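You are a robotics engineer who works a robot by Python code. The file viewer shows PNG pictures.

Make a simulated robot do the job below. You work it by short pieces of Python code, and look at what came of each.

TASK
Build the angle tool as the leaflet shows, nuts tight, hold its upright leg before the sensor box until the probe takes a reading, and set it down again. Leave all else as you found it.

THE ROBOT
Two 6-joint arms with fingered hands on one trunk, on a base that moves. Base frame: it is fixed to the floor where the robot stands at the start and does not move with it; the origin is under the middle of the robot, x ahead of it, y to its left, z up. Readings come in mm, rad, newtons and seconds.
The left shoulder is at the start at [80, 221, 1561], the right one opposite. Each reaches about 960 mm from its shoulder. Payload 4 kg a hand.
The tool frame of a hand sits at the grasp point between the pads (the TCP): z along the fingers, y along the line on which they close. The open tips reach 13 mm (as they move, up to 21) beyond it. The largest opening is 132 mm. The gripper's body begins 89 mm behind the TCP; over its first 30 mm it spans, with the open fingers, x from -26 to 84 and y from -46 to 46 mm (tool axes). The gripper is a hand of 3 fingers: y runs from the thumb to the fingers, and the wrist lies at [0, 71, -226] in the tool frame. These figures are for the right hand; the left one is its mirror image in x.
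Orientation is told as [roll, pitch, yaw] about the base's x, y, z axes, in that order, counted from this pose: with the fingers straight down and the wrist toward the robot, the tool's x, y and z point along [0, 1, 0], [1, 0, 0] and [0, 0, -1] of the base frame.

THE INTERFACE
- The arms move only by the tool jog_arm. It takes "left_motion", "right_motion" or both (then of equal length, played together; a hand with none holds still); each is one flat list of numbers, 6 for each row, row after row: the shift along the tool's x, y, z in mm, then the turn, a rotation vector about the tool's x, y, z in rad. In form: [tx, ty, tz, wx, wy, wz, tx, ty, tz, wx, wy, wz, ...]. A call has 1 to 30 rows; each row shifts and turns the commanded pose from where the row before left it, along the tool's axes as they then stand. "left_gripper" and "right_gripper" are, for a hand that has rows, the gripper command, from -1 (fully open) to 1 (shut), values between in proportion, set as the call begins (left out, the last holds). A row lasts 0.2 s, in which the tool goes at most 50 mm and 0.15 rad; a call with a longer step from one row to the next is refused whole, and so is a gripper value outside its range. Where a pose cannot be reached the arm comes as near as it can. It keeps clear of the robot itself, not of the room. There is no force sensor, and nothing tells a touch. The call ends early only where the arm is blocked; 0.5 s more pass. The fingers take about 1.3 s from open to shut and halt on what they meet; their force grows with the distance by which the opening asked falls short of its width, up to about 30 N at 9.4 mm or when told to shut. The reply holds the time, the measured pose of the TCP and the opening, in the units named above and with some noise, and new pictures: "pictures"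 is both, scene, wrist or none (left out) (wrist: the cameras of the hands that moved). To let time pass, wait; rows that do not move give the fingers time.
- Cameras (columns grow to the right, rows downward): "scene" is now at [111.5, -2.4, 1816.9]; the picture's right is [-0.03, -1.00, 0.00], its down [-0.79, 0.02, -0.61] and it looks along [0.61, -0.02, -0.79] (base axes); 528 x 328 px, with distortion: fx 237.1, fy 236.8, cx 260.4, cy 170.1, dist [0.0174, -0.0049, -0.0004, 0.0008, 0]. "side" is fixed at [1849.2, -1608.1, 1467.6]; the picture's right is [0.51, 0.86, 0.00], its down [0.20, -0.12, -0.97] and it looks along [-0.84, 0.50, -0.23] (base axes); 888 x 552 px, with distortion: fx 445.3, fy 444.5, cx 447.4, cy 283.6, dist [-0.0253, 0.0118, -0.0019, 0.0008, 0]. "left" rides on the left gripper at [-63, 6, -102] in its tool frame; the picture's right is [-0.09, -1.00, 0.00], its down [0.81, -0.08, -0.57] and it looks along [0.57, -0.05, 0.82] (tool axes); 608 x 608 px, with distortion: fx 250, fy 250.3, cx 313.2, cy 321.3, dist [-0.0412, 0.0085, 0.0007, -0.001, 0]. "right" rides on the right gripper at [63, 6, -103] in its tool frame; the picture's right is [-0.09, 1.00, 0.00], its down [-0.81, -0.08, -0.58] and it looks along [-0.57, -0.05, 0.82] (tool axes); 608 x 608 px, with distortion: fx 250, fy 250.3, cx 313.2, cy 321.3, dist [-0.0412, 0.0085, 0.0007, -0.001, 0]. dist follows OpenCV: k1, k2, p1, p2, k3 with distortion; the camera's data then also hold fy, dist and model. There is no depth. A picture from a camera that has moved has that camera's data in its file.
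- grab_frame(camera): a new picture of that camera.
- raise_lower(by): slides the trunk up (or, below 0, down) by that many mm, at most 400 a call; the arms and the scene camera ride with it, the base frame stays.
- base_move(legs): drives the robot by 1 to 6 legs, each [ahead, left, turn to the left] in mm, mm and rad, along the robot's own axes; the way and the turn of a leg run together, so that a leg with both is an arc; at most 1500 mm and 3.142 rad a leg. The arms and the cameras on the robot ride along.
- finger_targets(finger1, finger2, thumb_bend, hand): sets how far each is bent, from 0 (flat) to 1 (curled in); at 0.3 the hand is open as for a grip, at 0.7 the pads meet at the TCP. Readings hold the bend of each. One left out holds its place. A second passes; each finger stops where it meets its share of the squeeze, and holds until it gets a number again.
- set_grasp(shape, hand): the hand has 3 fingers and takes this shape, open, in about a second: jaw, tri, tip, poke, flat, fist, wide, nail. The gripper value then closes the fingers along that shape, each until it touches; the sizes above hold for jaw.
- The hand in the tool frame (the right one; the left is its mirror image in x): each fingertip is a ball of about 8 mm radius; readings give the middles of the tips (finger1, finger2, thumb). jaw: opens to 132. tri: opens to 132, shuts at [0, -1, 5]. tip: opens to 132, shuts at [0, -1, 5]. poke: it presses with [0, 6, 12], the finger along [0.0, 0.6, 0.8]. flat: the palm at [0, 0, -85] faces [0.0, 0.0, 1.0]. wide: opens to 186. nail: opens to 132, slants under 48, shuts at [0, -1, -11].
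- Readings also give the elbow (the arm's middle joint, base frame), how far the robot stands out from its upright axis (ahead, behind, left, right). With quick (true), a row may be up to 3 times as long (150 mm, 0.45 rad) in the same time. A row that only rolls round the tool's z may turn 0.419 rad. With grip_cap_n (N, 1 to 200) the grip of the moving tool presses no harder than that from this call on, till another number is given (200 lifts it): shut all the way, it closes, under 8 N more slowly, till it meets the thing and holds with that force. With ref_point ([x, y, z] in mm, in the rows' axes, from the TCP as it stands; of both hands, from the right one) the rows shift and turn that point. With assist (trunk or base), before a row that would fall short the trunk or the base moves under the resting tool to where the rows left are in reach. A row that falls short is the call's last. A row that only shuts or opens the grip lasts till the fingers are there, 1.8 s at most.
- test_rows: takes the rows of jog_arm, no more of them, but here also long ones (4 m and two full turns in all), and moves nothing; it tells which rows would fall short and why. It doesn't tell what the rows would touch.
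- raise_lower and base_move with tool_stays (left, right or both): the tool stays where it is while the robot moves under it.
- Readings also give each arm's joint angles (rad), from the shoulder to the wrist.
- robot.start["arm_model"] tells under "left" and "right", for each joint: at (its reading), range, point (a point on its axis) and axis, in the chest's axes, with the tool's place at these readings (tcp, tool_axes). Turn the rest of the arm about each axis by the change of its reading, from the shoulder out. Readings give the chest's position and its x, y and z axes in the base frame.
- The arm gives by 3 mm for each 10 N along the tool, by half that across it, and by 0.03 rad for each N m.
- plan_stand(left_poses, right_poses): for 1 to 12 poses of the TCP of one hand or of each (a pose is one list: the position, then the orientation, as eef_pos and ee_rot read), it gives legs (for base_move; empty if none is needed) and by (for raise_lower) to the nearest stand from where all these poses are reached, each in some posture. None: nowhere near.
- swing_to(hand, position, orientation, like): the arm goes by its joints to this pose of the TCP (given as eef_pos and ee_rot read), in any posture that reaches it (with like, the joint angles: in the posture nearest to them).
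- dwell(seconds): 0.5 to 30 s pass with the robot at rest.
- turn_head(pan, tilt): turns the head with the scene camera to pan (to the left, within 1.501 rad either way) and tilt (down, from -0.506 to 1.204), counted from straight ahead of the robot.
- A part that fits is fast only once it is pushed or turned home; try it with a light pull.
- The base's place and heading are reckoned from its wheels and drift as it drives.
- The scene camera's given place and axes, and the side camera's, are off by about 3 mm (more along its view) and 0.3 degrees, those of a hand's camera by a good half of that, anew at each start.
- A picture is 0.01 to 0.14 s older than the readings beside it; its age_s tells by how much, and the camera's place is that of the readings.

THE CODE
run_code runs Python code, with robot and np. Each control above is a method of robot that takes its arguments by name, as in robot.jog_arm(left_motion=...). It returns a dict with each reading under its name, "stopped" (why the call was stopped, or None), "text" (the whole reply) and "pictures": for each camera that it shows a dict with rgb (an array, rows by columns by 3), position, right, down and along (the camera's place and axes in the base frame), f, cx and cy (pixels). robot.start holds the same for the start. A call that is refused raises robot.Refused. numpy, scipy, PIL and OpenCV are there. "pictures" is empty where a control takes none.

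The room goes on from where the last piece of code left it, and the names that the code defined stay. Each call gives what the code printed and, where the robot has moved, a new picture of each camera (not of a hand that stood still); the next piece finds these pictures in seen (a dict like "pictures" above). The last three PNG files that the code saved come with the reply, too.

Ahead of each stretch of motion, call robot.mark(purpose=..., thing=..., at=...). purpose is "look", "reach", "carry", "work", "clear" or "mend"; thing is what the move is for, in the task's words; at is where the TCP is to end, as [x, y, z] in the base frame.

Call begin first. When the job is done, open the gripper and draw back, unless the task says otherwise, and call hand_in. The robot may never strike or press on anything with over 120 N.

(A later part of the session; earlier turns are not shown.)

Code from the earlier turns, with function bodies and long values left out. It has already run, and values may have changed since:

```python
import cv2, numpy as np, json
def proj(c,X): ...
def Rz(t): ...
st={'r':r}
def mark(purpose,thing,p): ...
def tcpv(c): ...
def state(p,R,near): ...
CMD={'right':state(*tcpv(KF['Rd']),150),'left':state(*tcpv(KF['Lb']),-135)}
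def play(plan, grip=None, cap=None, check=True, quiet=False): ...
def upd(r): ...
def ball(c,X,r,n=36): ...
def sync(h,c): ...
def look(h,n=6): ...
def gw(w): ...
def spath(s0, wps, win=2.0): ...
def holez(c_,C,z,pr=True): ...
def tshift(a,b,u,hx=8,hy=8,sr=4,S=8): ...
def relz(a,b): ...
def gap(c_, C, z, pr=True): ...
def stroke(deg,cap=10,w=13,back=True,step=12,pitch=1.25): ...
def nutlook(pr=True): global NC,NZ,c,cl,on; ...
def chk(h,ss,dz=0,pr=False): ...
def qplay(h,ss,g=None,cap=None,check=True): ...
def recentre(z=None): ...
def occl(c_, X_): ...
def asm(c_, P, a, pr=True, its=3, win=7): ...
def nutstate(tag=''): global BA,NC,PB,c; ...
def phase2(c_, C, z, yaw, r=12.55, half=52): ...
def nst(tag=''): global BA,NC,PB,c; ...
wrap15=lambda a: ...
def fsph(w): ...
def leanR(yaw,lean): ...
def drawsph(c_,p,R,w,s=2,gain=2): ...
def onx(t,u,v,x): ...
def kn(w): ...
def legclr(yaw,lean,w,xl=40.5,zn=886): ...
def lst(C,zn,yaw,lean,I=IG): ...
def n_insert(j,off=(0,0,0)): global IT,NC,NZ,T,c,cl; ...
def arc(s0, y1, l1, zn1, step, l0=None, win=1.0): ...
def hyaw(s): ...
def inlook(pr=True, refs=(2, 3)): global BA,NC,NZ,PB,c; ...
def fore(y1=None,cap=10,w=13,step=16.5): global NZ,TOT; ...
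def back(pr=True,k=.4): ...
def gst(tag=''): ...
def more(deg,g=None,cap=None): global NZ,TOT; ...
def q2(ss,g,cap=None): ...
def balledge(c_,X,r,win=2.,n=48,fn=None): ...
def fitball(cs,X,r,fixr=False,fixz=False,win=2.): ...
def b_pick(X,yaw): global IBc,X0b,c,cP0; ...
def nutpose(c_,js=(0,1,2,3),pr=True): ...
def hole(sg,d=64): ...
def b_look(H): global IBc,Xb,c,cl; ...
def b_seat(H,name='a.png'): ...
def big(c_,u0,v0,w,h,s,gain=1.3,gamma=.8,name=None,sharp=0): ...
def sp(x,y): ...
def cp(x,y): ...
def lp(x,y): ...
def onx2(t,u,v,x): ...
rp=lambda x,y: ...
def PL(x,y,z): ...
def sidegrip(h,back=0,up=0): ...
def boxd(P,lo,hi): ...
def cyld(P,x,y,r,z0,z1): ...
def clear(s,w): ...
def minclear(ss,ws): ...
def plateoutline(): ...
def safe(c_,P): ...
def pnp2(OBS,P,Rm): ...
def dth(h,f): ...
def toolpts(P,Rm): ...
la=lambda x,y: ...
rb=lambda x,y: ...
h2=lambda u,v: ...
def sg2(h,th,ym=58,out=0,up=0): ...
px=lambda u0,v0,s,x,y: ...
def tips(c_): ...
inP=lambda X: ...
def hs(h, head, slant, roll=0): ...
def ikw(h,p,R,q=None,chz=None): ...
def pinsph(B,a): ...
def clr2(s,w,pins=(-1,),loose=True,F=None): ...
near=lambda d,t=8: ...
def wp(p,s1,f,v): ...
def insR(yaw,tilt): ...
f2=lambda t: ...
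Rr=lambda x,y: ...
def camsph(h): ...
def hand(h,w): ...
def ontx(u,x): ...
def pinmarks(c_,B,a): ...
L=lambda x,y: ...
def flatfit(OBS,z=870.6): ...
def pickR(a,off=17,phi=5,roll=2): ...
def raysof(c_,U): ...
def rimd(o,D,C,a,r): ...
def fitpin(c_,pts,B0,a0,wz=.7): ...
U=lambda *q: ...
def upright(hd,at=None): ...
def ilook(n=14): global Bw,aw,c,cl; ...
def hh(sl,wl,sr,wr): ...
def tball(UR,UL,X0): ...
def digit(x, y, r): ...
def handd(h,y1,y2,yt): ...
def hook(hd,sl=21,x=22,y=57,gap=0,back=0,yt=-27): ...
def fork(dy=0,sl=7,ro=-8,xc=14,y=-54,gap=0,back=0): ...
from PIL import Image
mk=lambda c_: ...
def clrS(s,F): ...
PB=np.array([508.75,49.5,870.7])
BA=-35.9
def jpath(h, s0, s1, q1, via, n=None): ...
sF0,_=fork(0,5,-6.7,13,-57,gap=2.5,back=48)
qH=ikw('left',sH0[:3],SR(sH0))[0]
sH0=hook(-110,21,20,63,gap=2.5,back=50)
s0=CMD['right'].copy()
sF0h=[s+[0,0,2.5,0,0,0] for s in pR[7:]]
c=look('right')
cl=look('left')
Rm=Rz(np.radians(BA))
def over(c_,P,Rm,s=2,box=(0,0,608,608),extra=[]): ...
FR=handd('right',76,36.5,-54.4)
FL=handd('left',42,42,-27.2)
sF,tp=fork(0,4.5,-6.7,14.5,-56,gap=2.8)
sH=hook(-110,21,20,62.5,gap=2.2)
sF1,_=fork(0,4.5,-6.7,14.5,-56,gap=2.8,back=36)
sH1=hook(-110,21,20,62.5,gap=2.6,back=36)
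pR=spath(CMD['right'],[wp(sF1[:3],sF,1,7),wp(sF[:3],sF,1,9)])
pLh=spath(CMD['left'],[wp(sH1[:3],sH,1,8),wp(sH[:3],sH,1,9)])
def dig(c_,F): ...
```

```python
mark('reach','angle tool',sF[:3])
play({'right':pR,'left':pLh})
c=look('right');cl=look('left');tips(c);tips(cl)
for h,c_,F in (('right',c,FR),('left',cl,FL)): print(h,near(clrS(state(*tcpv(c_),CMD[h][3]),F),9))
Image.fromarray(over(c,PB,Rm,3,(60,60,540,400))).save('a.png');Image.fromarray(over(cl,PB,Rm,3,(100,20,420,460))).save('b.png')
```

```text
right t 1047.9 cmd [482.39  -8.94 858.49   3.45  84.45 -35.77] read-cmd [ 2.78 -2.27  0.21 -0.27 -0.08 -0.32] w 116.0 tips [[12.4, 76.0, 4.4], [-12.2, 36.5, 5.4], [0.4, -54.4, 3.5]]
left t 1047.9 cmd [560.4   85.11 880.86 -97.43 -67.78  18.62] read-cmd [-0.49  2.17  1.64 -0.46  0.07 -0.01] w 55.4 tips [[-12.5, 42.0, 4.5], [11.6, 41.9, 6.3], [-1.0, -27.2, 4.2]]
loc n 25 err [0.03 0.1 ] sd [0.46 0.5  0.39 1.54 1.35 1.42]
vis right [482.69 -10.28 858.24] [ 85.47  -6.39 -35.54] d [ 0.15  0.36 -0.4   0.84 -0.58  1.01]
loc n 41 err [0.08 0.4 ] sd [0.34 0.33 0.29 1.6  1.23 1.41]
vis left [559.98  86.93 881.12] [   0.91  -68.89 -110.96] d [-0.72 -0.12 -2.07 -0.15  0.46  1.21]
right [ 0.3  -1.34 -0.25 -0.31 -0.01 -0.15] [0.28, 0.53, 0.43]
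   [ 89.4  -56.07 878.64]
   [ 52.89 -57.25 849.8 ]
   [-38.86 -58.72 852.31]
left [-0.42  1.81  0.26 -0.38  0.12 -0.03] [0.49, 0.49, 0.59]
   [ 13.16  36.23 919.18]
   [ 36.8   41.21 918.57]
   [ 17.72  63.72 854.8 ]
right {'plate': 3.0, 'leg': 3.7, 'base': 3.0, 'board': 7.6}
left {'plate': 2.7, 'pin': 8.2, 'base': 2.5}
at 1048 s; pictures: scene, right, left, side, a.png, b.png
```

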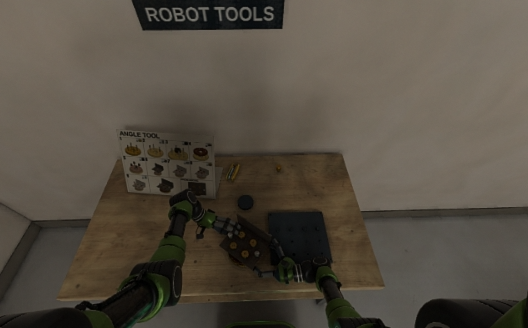

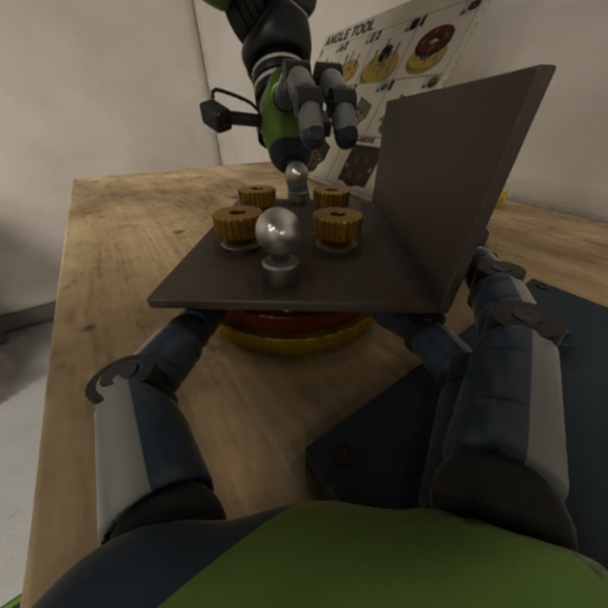

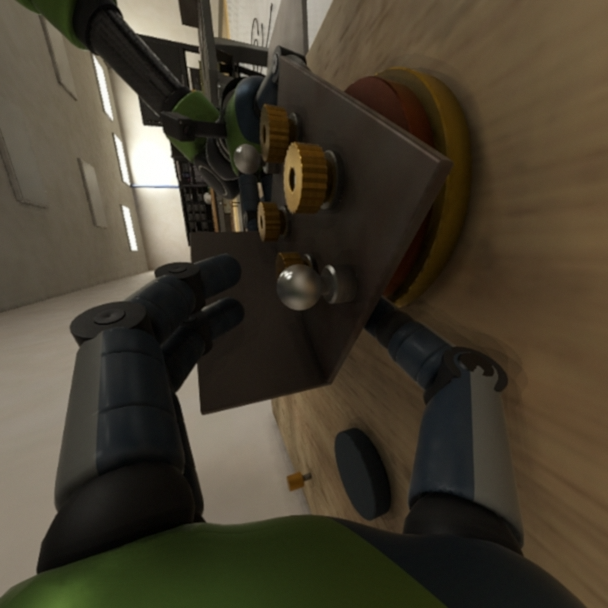

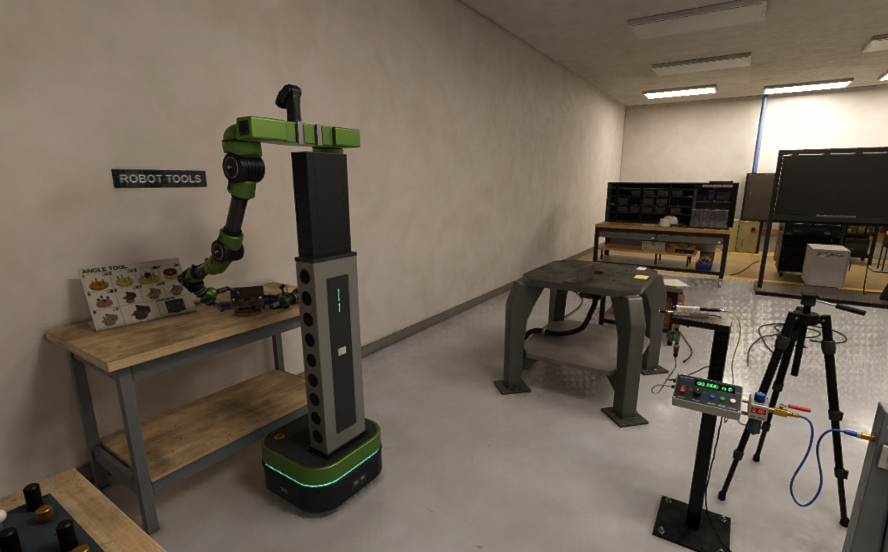

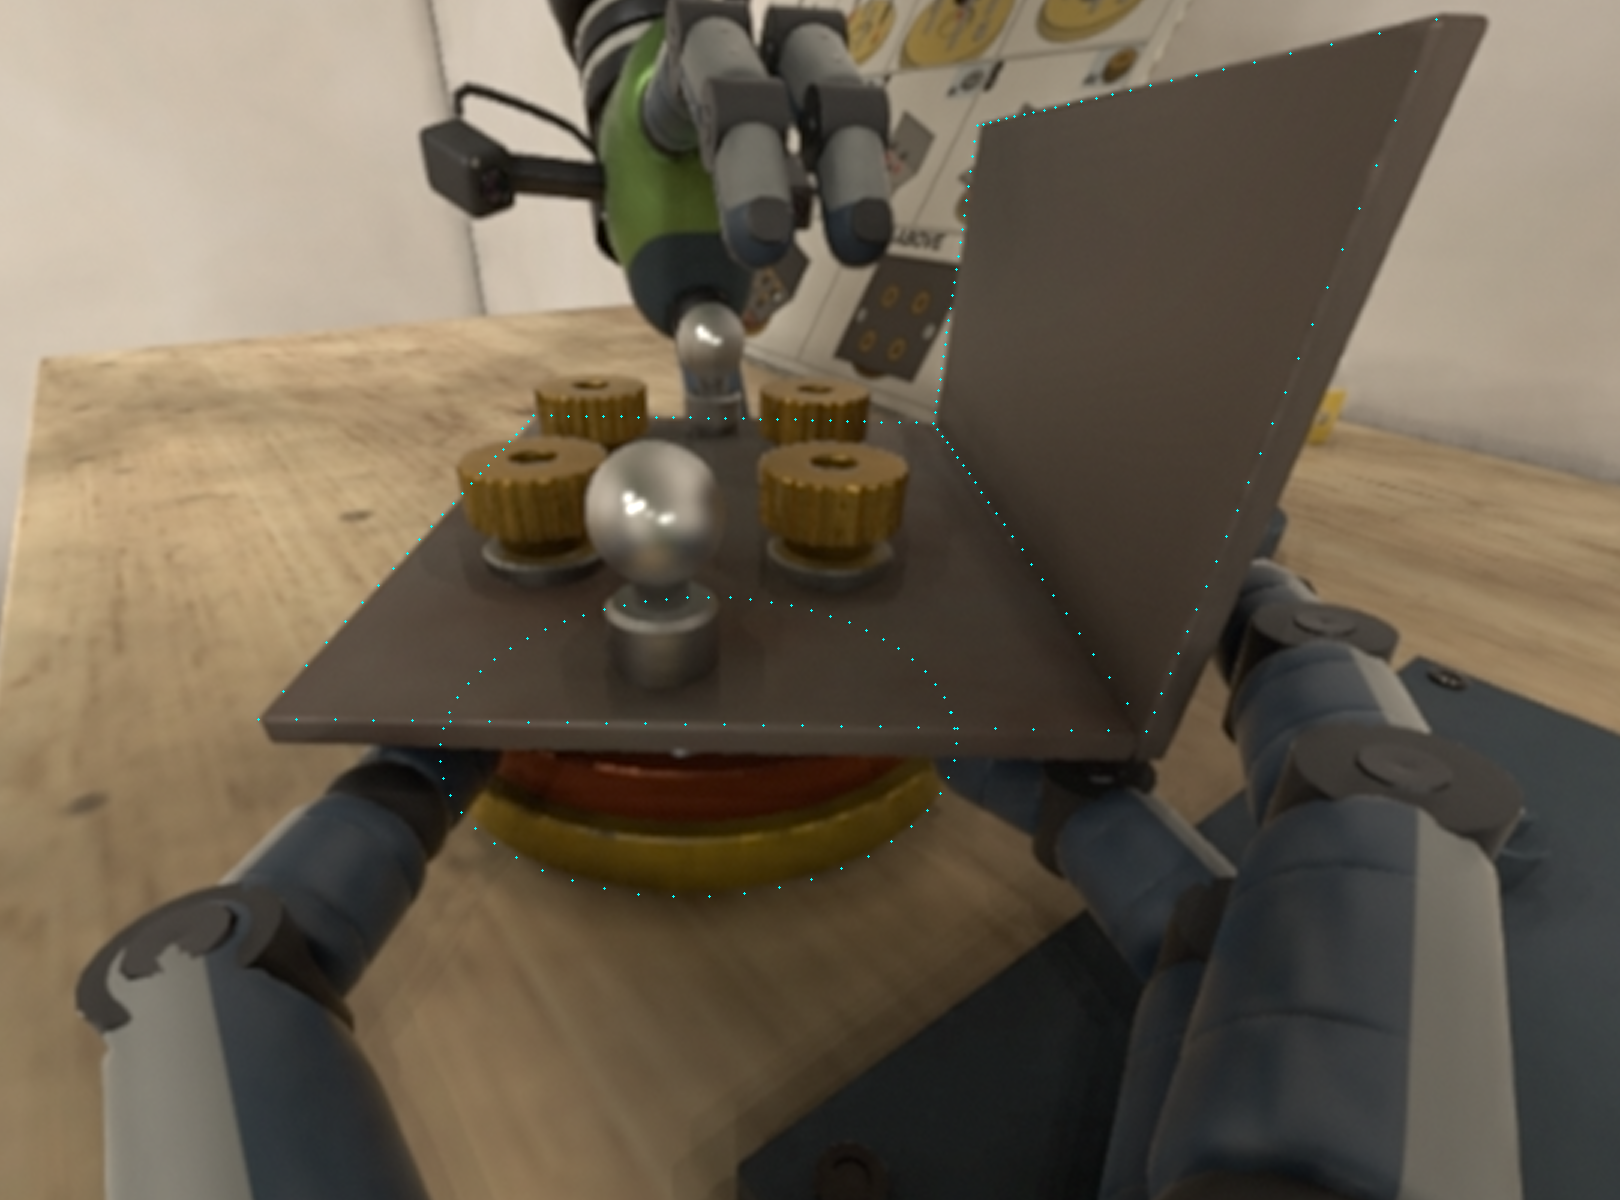

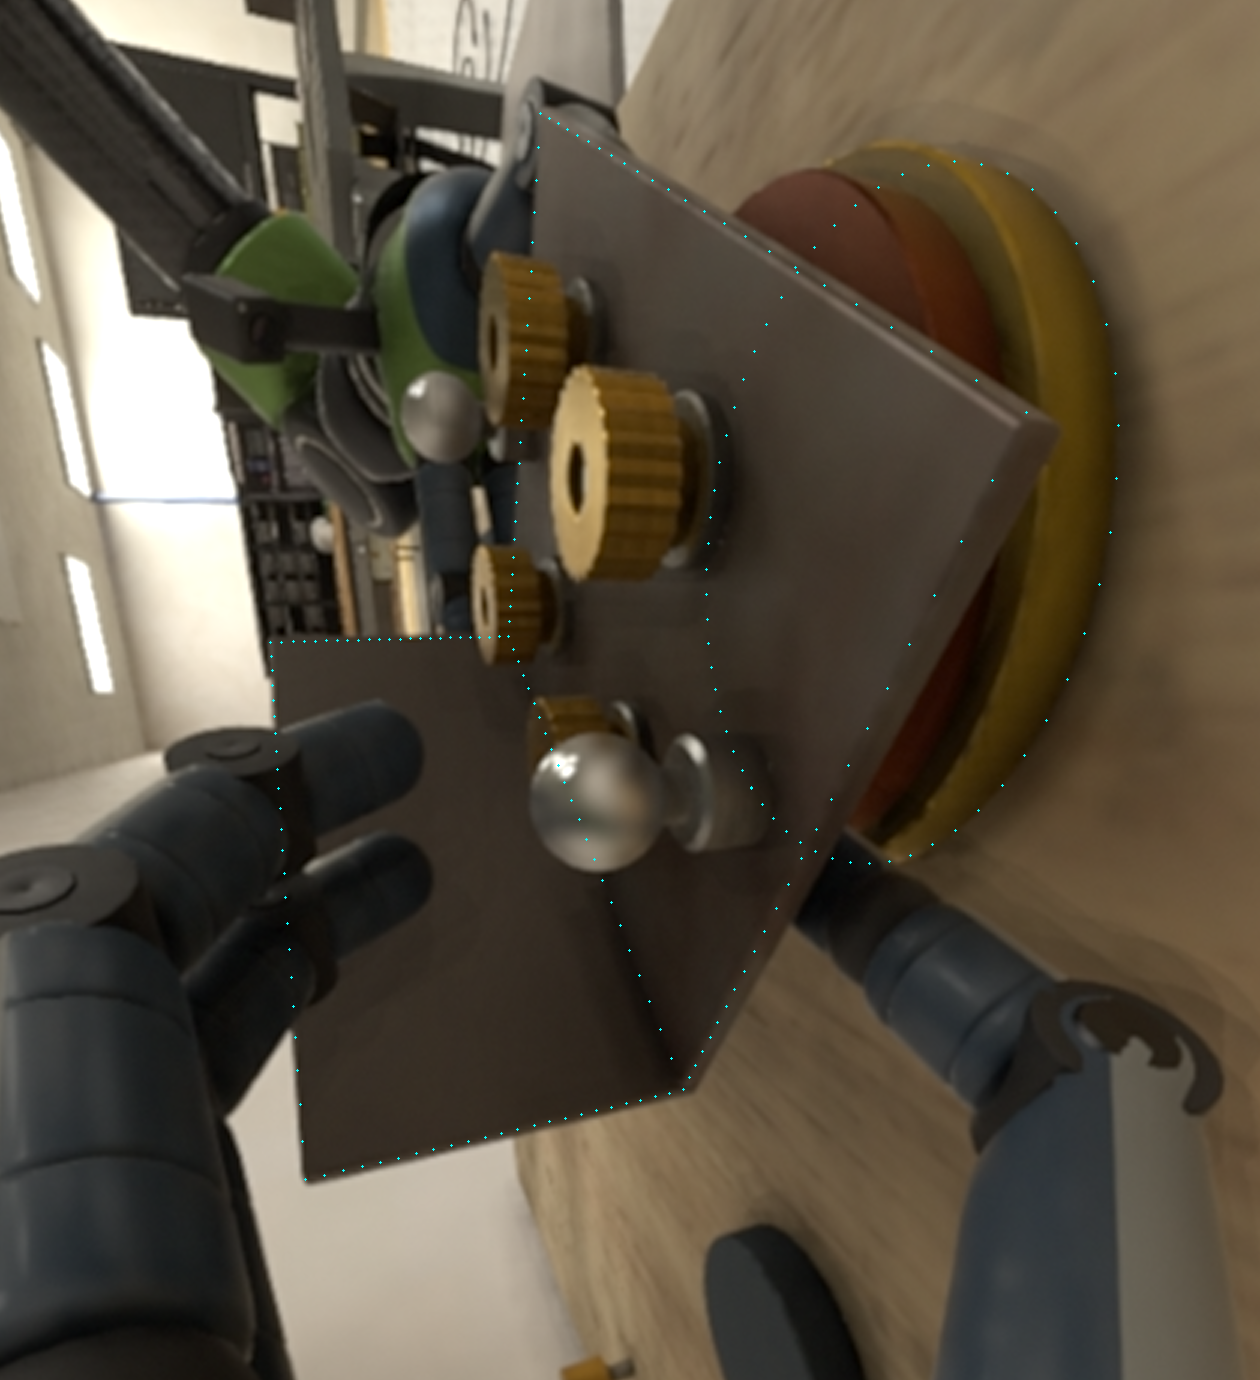

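```python
cH0,clH0=c,cl
mark('carry','angle tool',sF[:3]+[0,0,13])
upd(robot.raise_lower(by=13))
for h in CMD: CMD[h][2]+=13
c=look('right');cl=look('left');tips(c);tips(cl)
Image.fromarray(over(c,PB+[0,0,8],Rm,3,(60,40,540,380))).save('a.png');Image.fromarray(over(cl,PB+[0,0,8],Rm,3,(100,20,420,460))).save('b.png')
```

```text
loc n 32 err [0.03 0.15] sd [0.39 0.41 0.35 1.35 1.16 1.08]
vis right [482.7   -9.44 869.08] [ 85.85  -6.53 -35.63] d [-0.07 -0.41 -0.77  0.89  0.81  0.03]
loc n 30 err [0.07 0.18] sd [0.38 0.44 0.51 1.96 2.15 1.69]
vis left [559.69  86.24 892.5 ] [   0.5   -69.35 -110.64] d [ 0.83  0.46 -1.15  1.86 -0.15  1.94]
right [ 0.31 -0.5  -2.42  0.09  0.45 -0.22] [0.28, 0.53, 0.43]
   [ 88.87 -55.58 889.7 ]
   [ 52.43 -56.54 860.77]
   [-39.32 -57.95 863.06]
left [-0.72  1.13 -1.37 -0.11 -0.35  0.15] [0.49, 0.49, 0.57]
   [ 13.31  35.84 930.76]
   [ 36.95  40.78 930.1 ]
   [ 19.46  64.94 860.9 ]
at 1052 s; pictures: scene, right, left, side, a.png, b.png
```

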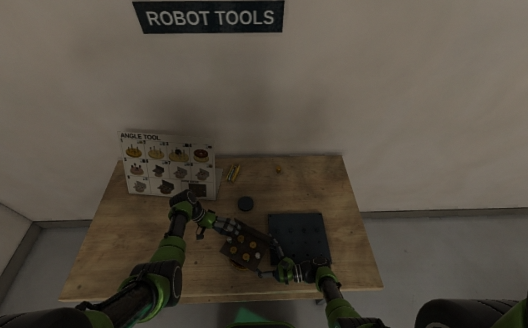

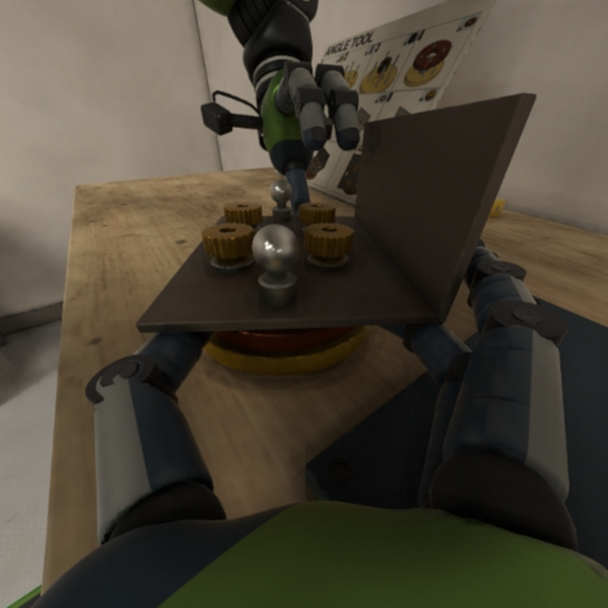

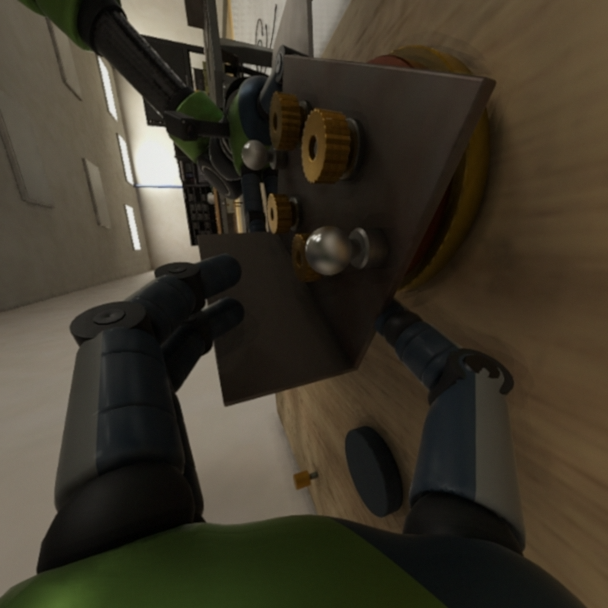

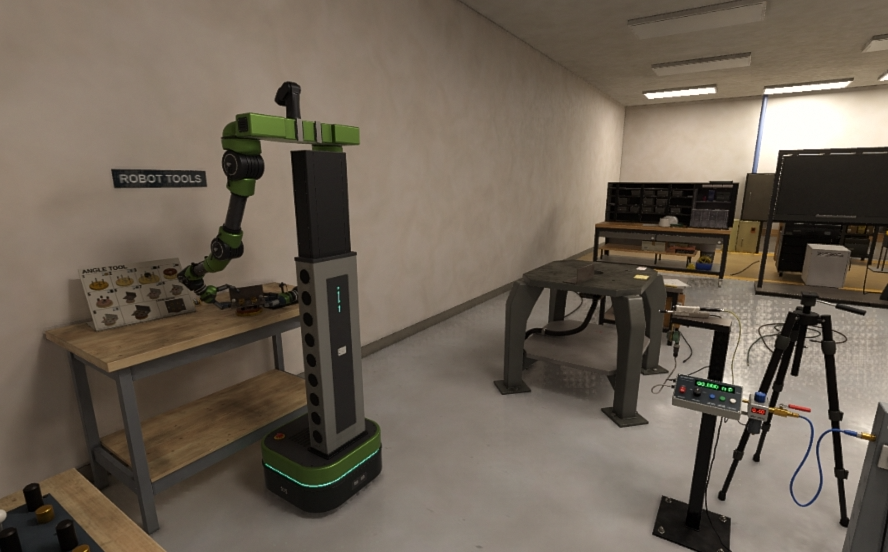

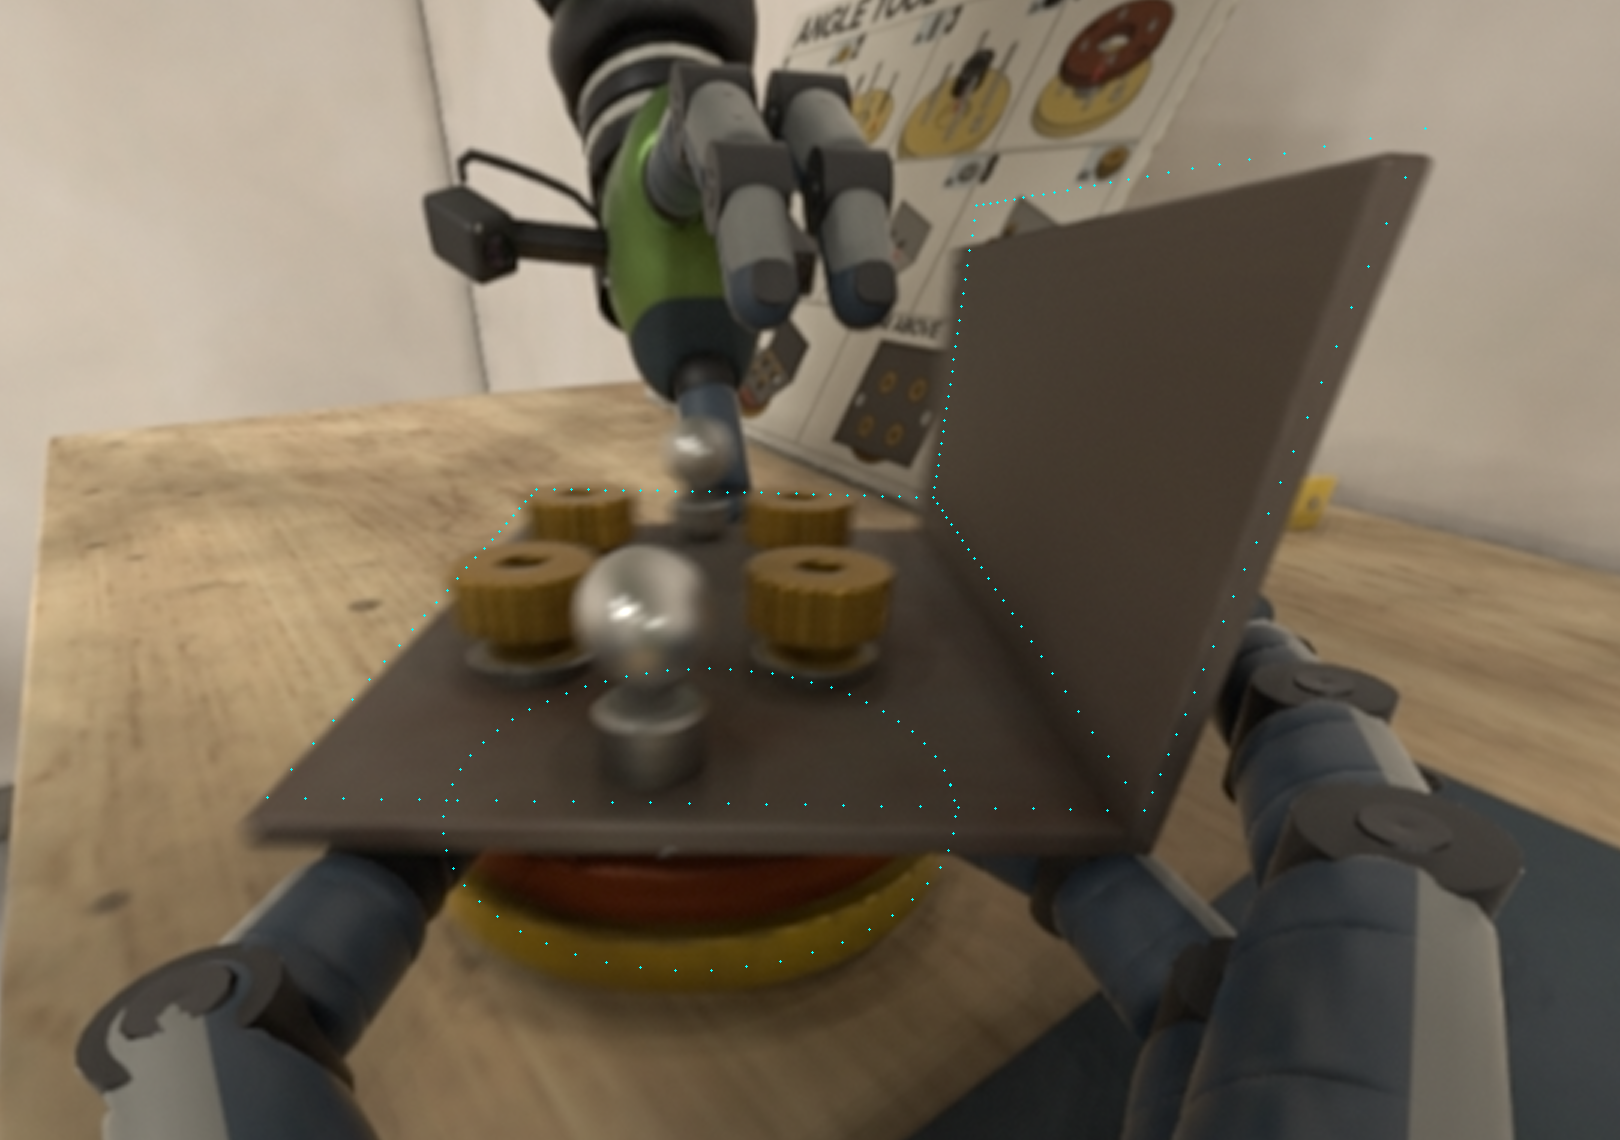

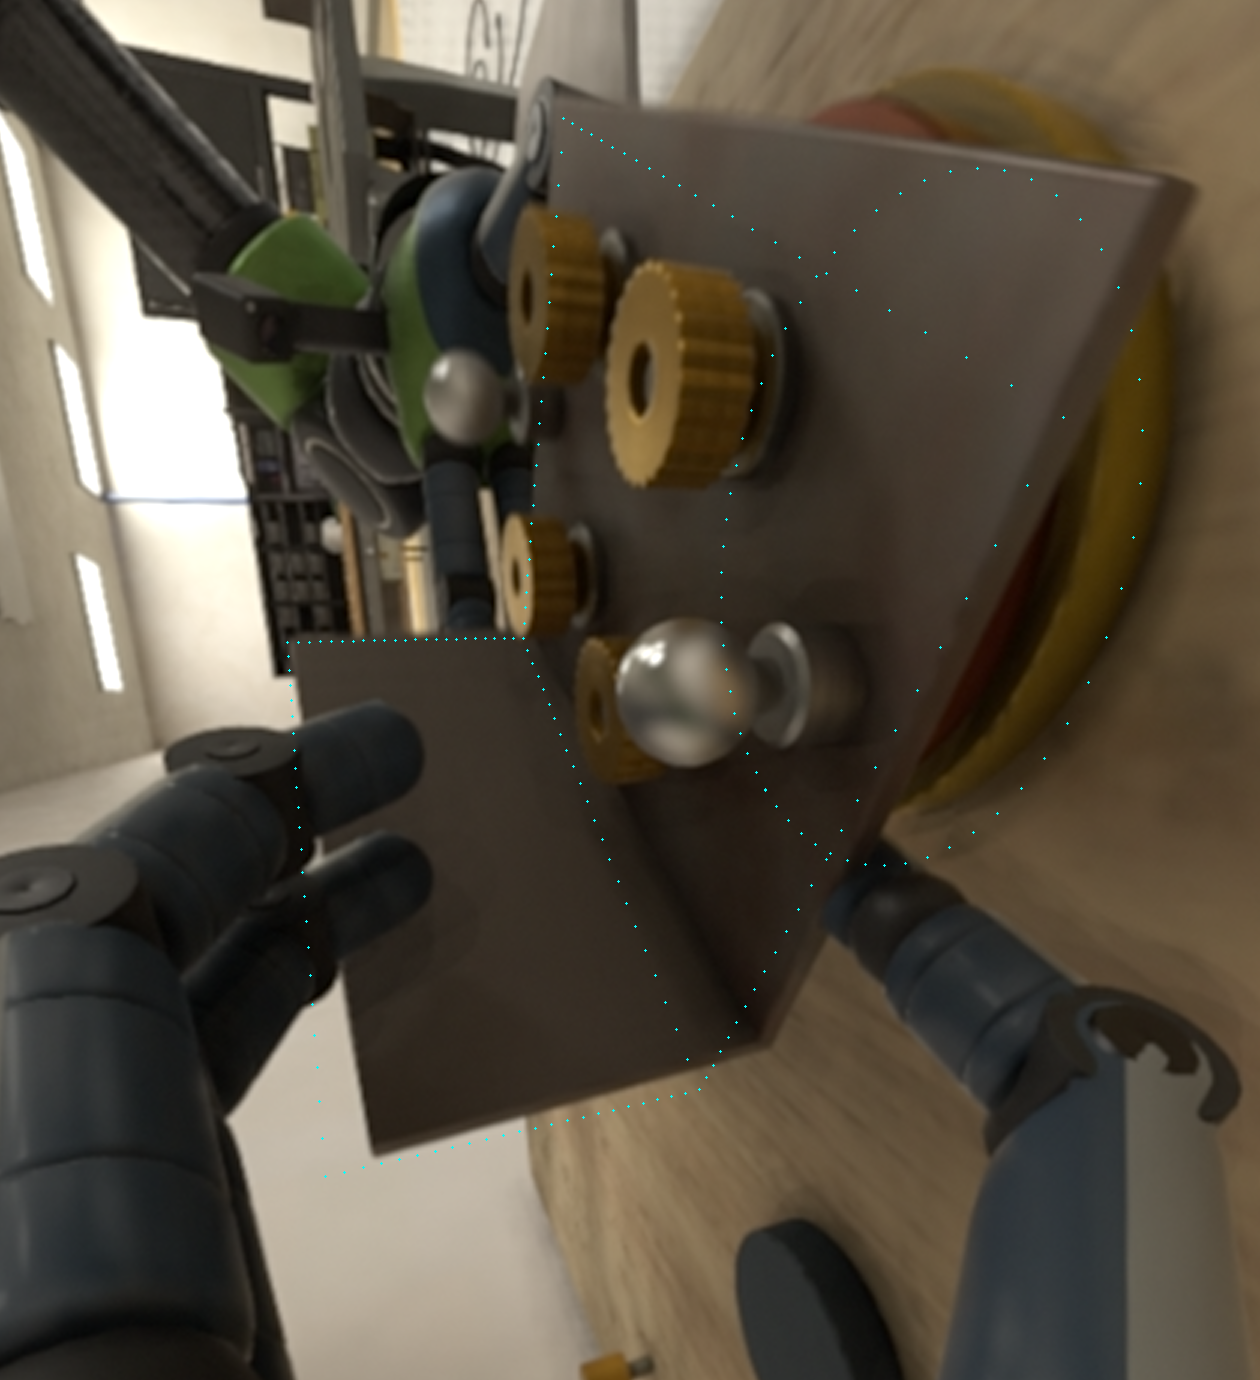

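```python
fs=[]
for i in range(3):
    r=robot.grab_frame(camera='left');fs.append(r['pictures']['left']);print(r.get('time'),r.get('left_bend'),r.get('left_fingertips'))
r=robot.grab_frame(camera='right');fr=r['pictures']['right'];print(r['text'])
print([np.abs(fs[0]['rgb'].astype(float)-f['rgb'])[40:420,200:520].mean() for f in fs])
big(fs[-1],100,20,440,460,3,name='a.png');big(fr,60,40,540,380,3,name='b.png');
```

```text
None None None
None None None
None None None
taken
[np.float64(0.0), np.float64(1.8356688596491229), np.float64(2.1428974780701755)]
at 1057 s; pictures: a.png, b.png
```

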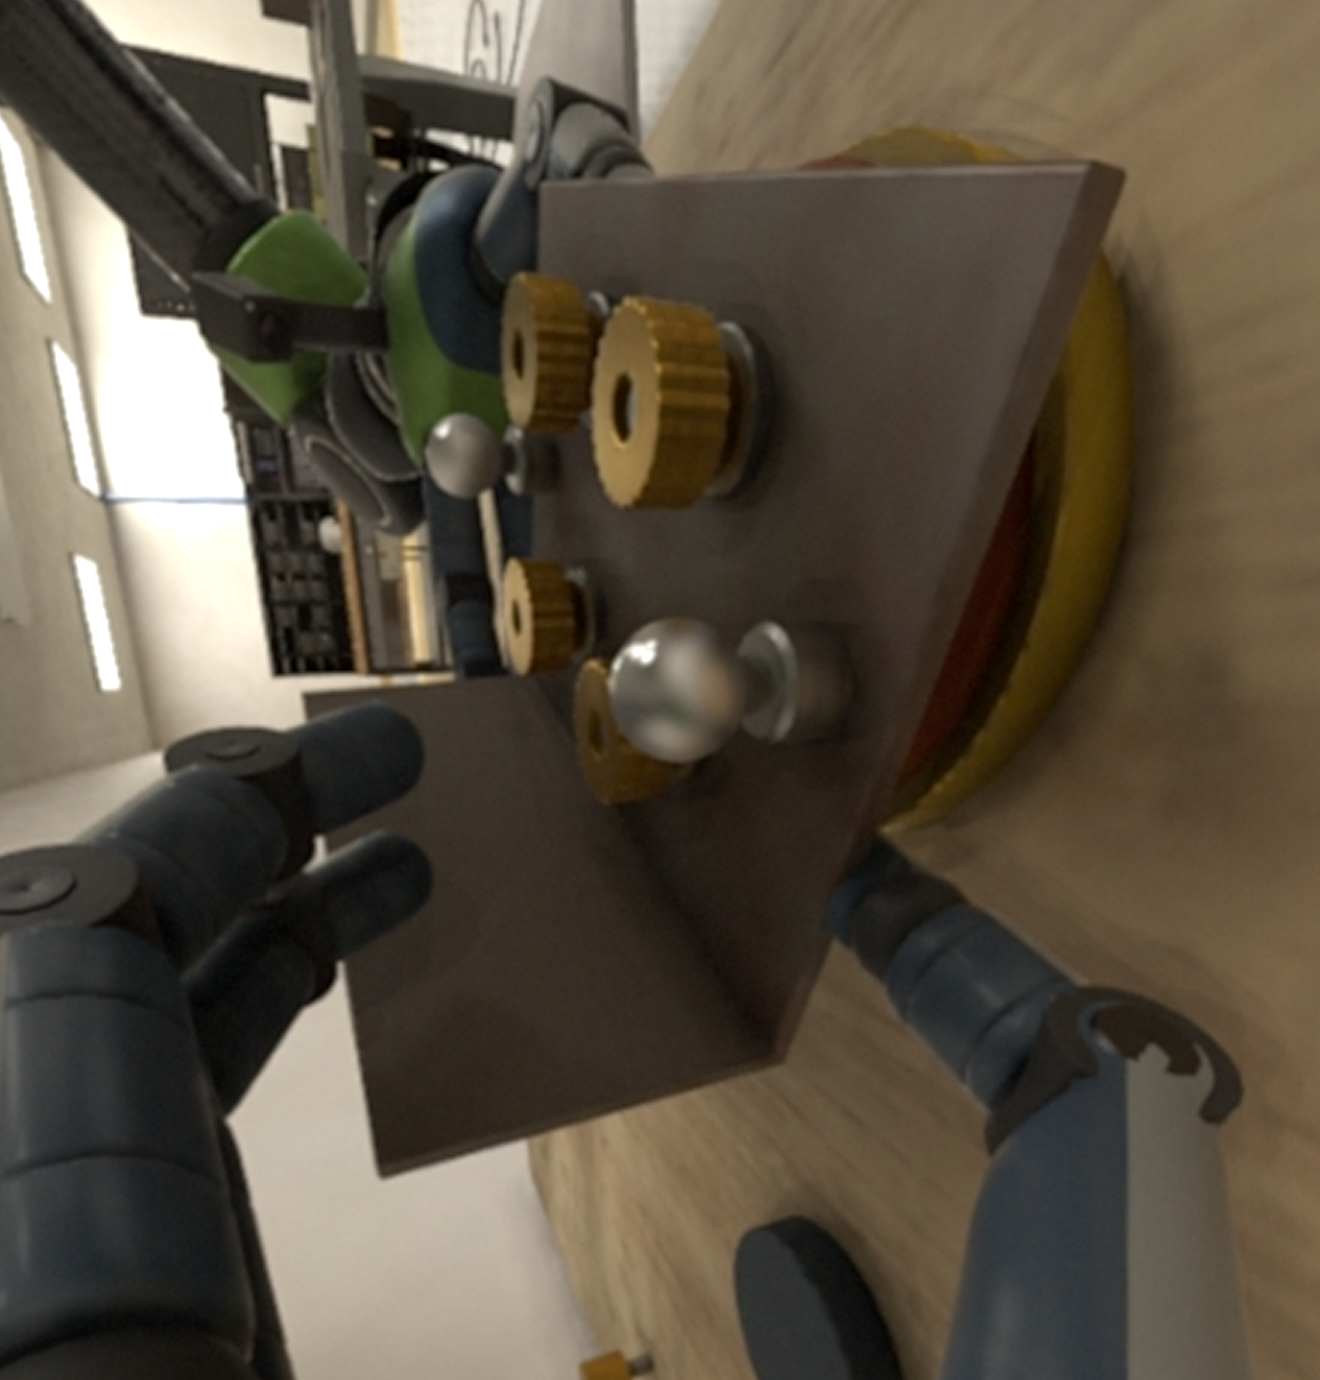

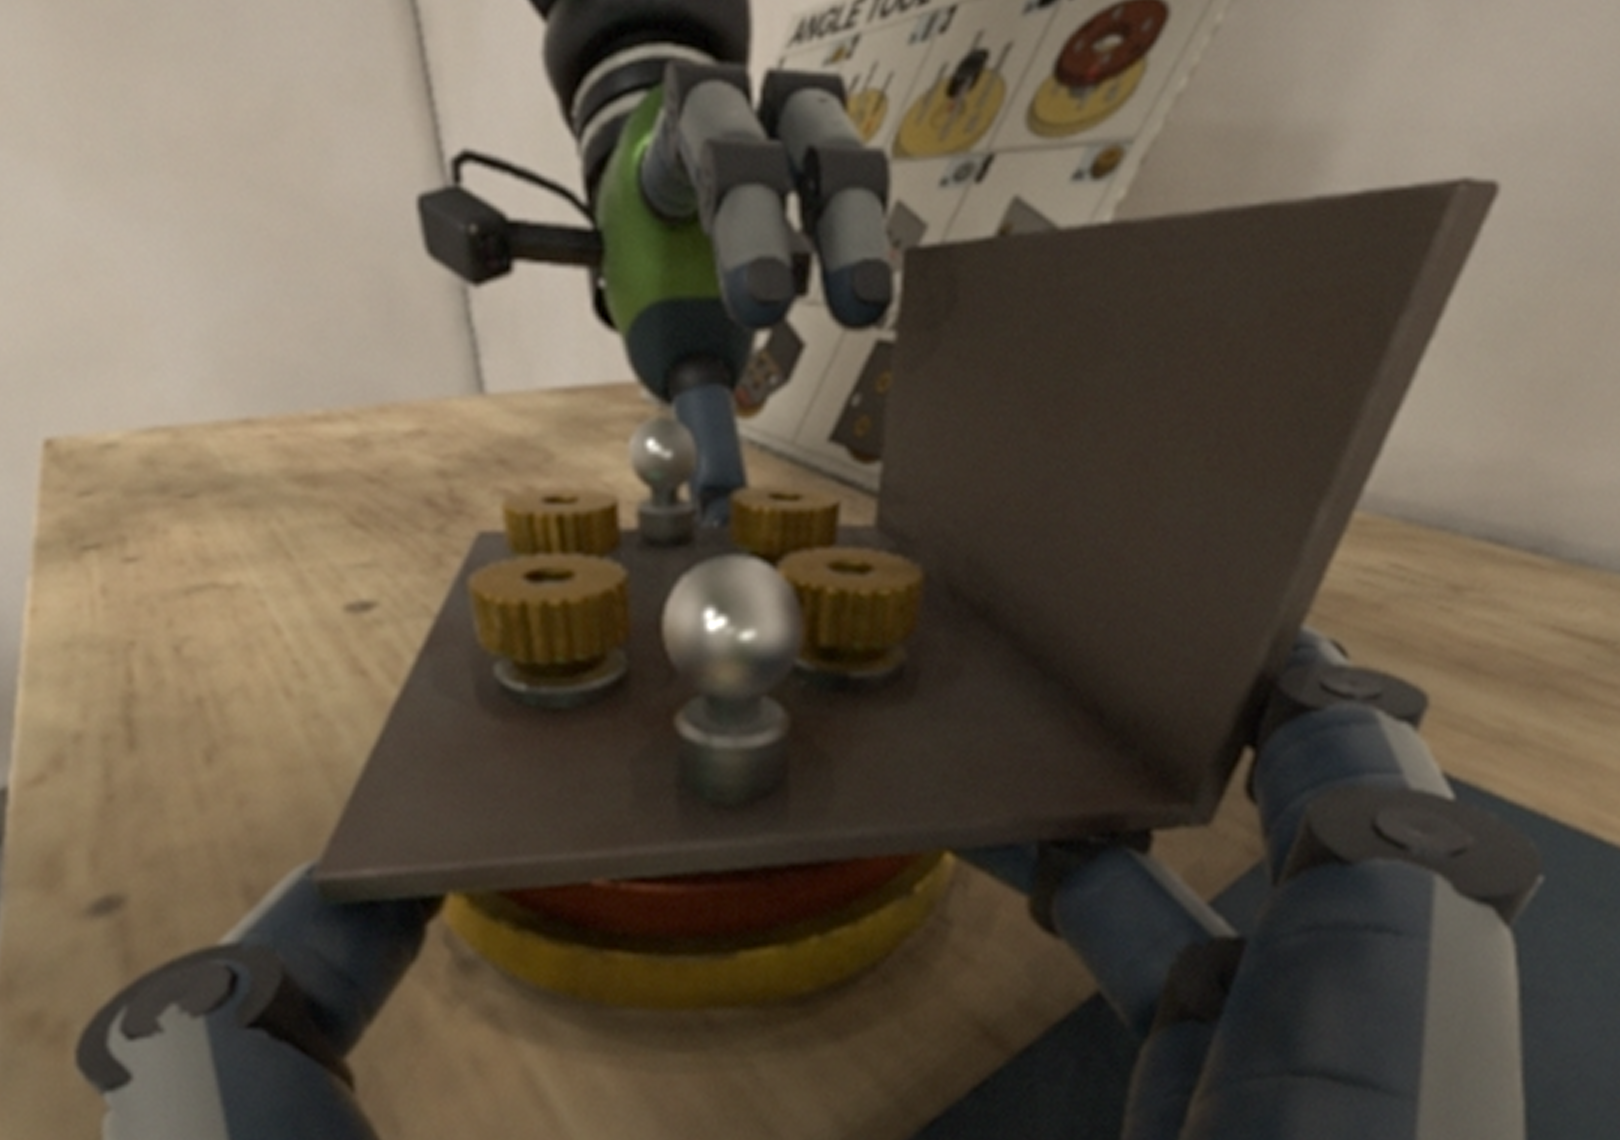

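```python
mark('mend','angle tool',sF[:3]+[0,0,1])
r=upd(robot.raise_lower(by=-12));print(r['time'],r['left_bend'],r['right_bend'],r['left_fingertips'],r['right_fingertips'])
for h in CMD: CMD[h][2]-=12
c=look('right');cl=look('left');tips(c);tips(cl)
Image.fromarray(over(c,PB,Rm,3,(60,40,540,380))).save('a.png');Image.fromarray(over(cl,PB,Rm,3,(100,20,440,460))).save('b.png')
```

```text
1057.8 [0.49, 0.49, 0.6] [0.23, 0.53, 0.43] [[-12.5, 42.0, 4.5], [11.6, 41.9, 6.3], [-0.1, -27.5, 4.5]] [[12.5, 81.1, 2.7], [-12.2, 36.5, 5.4], [0.4, -54.4, 3.5]]
loc n 51 err [0.03 0.13] sd [0.39 0.34 0.33 1.04 1.21 1.15]
vis right [483.11 -10.45 860.37] [ 85.7   -6.67 -35.8 ] d [-0.22 -0.27 -0.57 -1.02  0.56  0.14]
loc n 38 err [0.06 0.26] sd [0.31 0.35 0.38 1.57 2.05 1.38]
vis left [560.87  86.31 882.33] [   1.11  -68.97 -111.14] d [-0.79  0.4  -1.48  0.34  1.2   0.52]
right [ 0.73 -1.51  0.88  0.11  0.26 -0.41] [0.23, 0.53, 0.43]
   [ 94.81 -58.03 881.99]
   [ 53.4  -57.26 852.15]
   [-38.36 -58.37 854.21]
left [ 0.47  1.2   0.47 -0.41  0.02 -0.05] [0.49, 0.49, 0.6]
   [ 14.18  36.3  920.4 ]
   [ 37.82  41.28 919.83]
   [ 19.76  63.79 855.62]
at 1058 s; pictures: scene, right, left, side, a.png, b.png
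```

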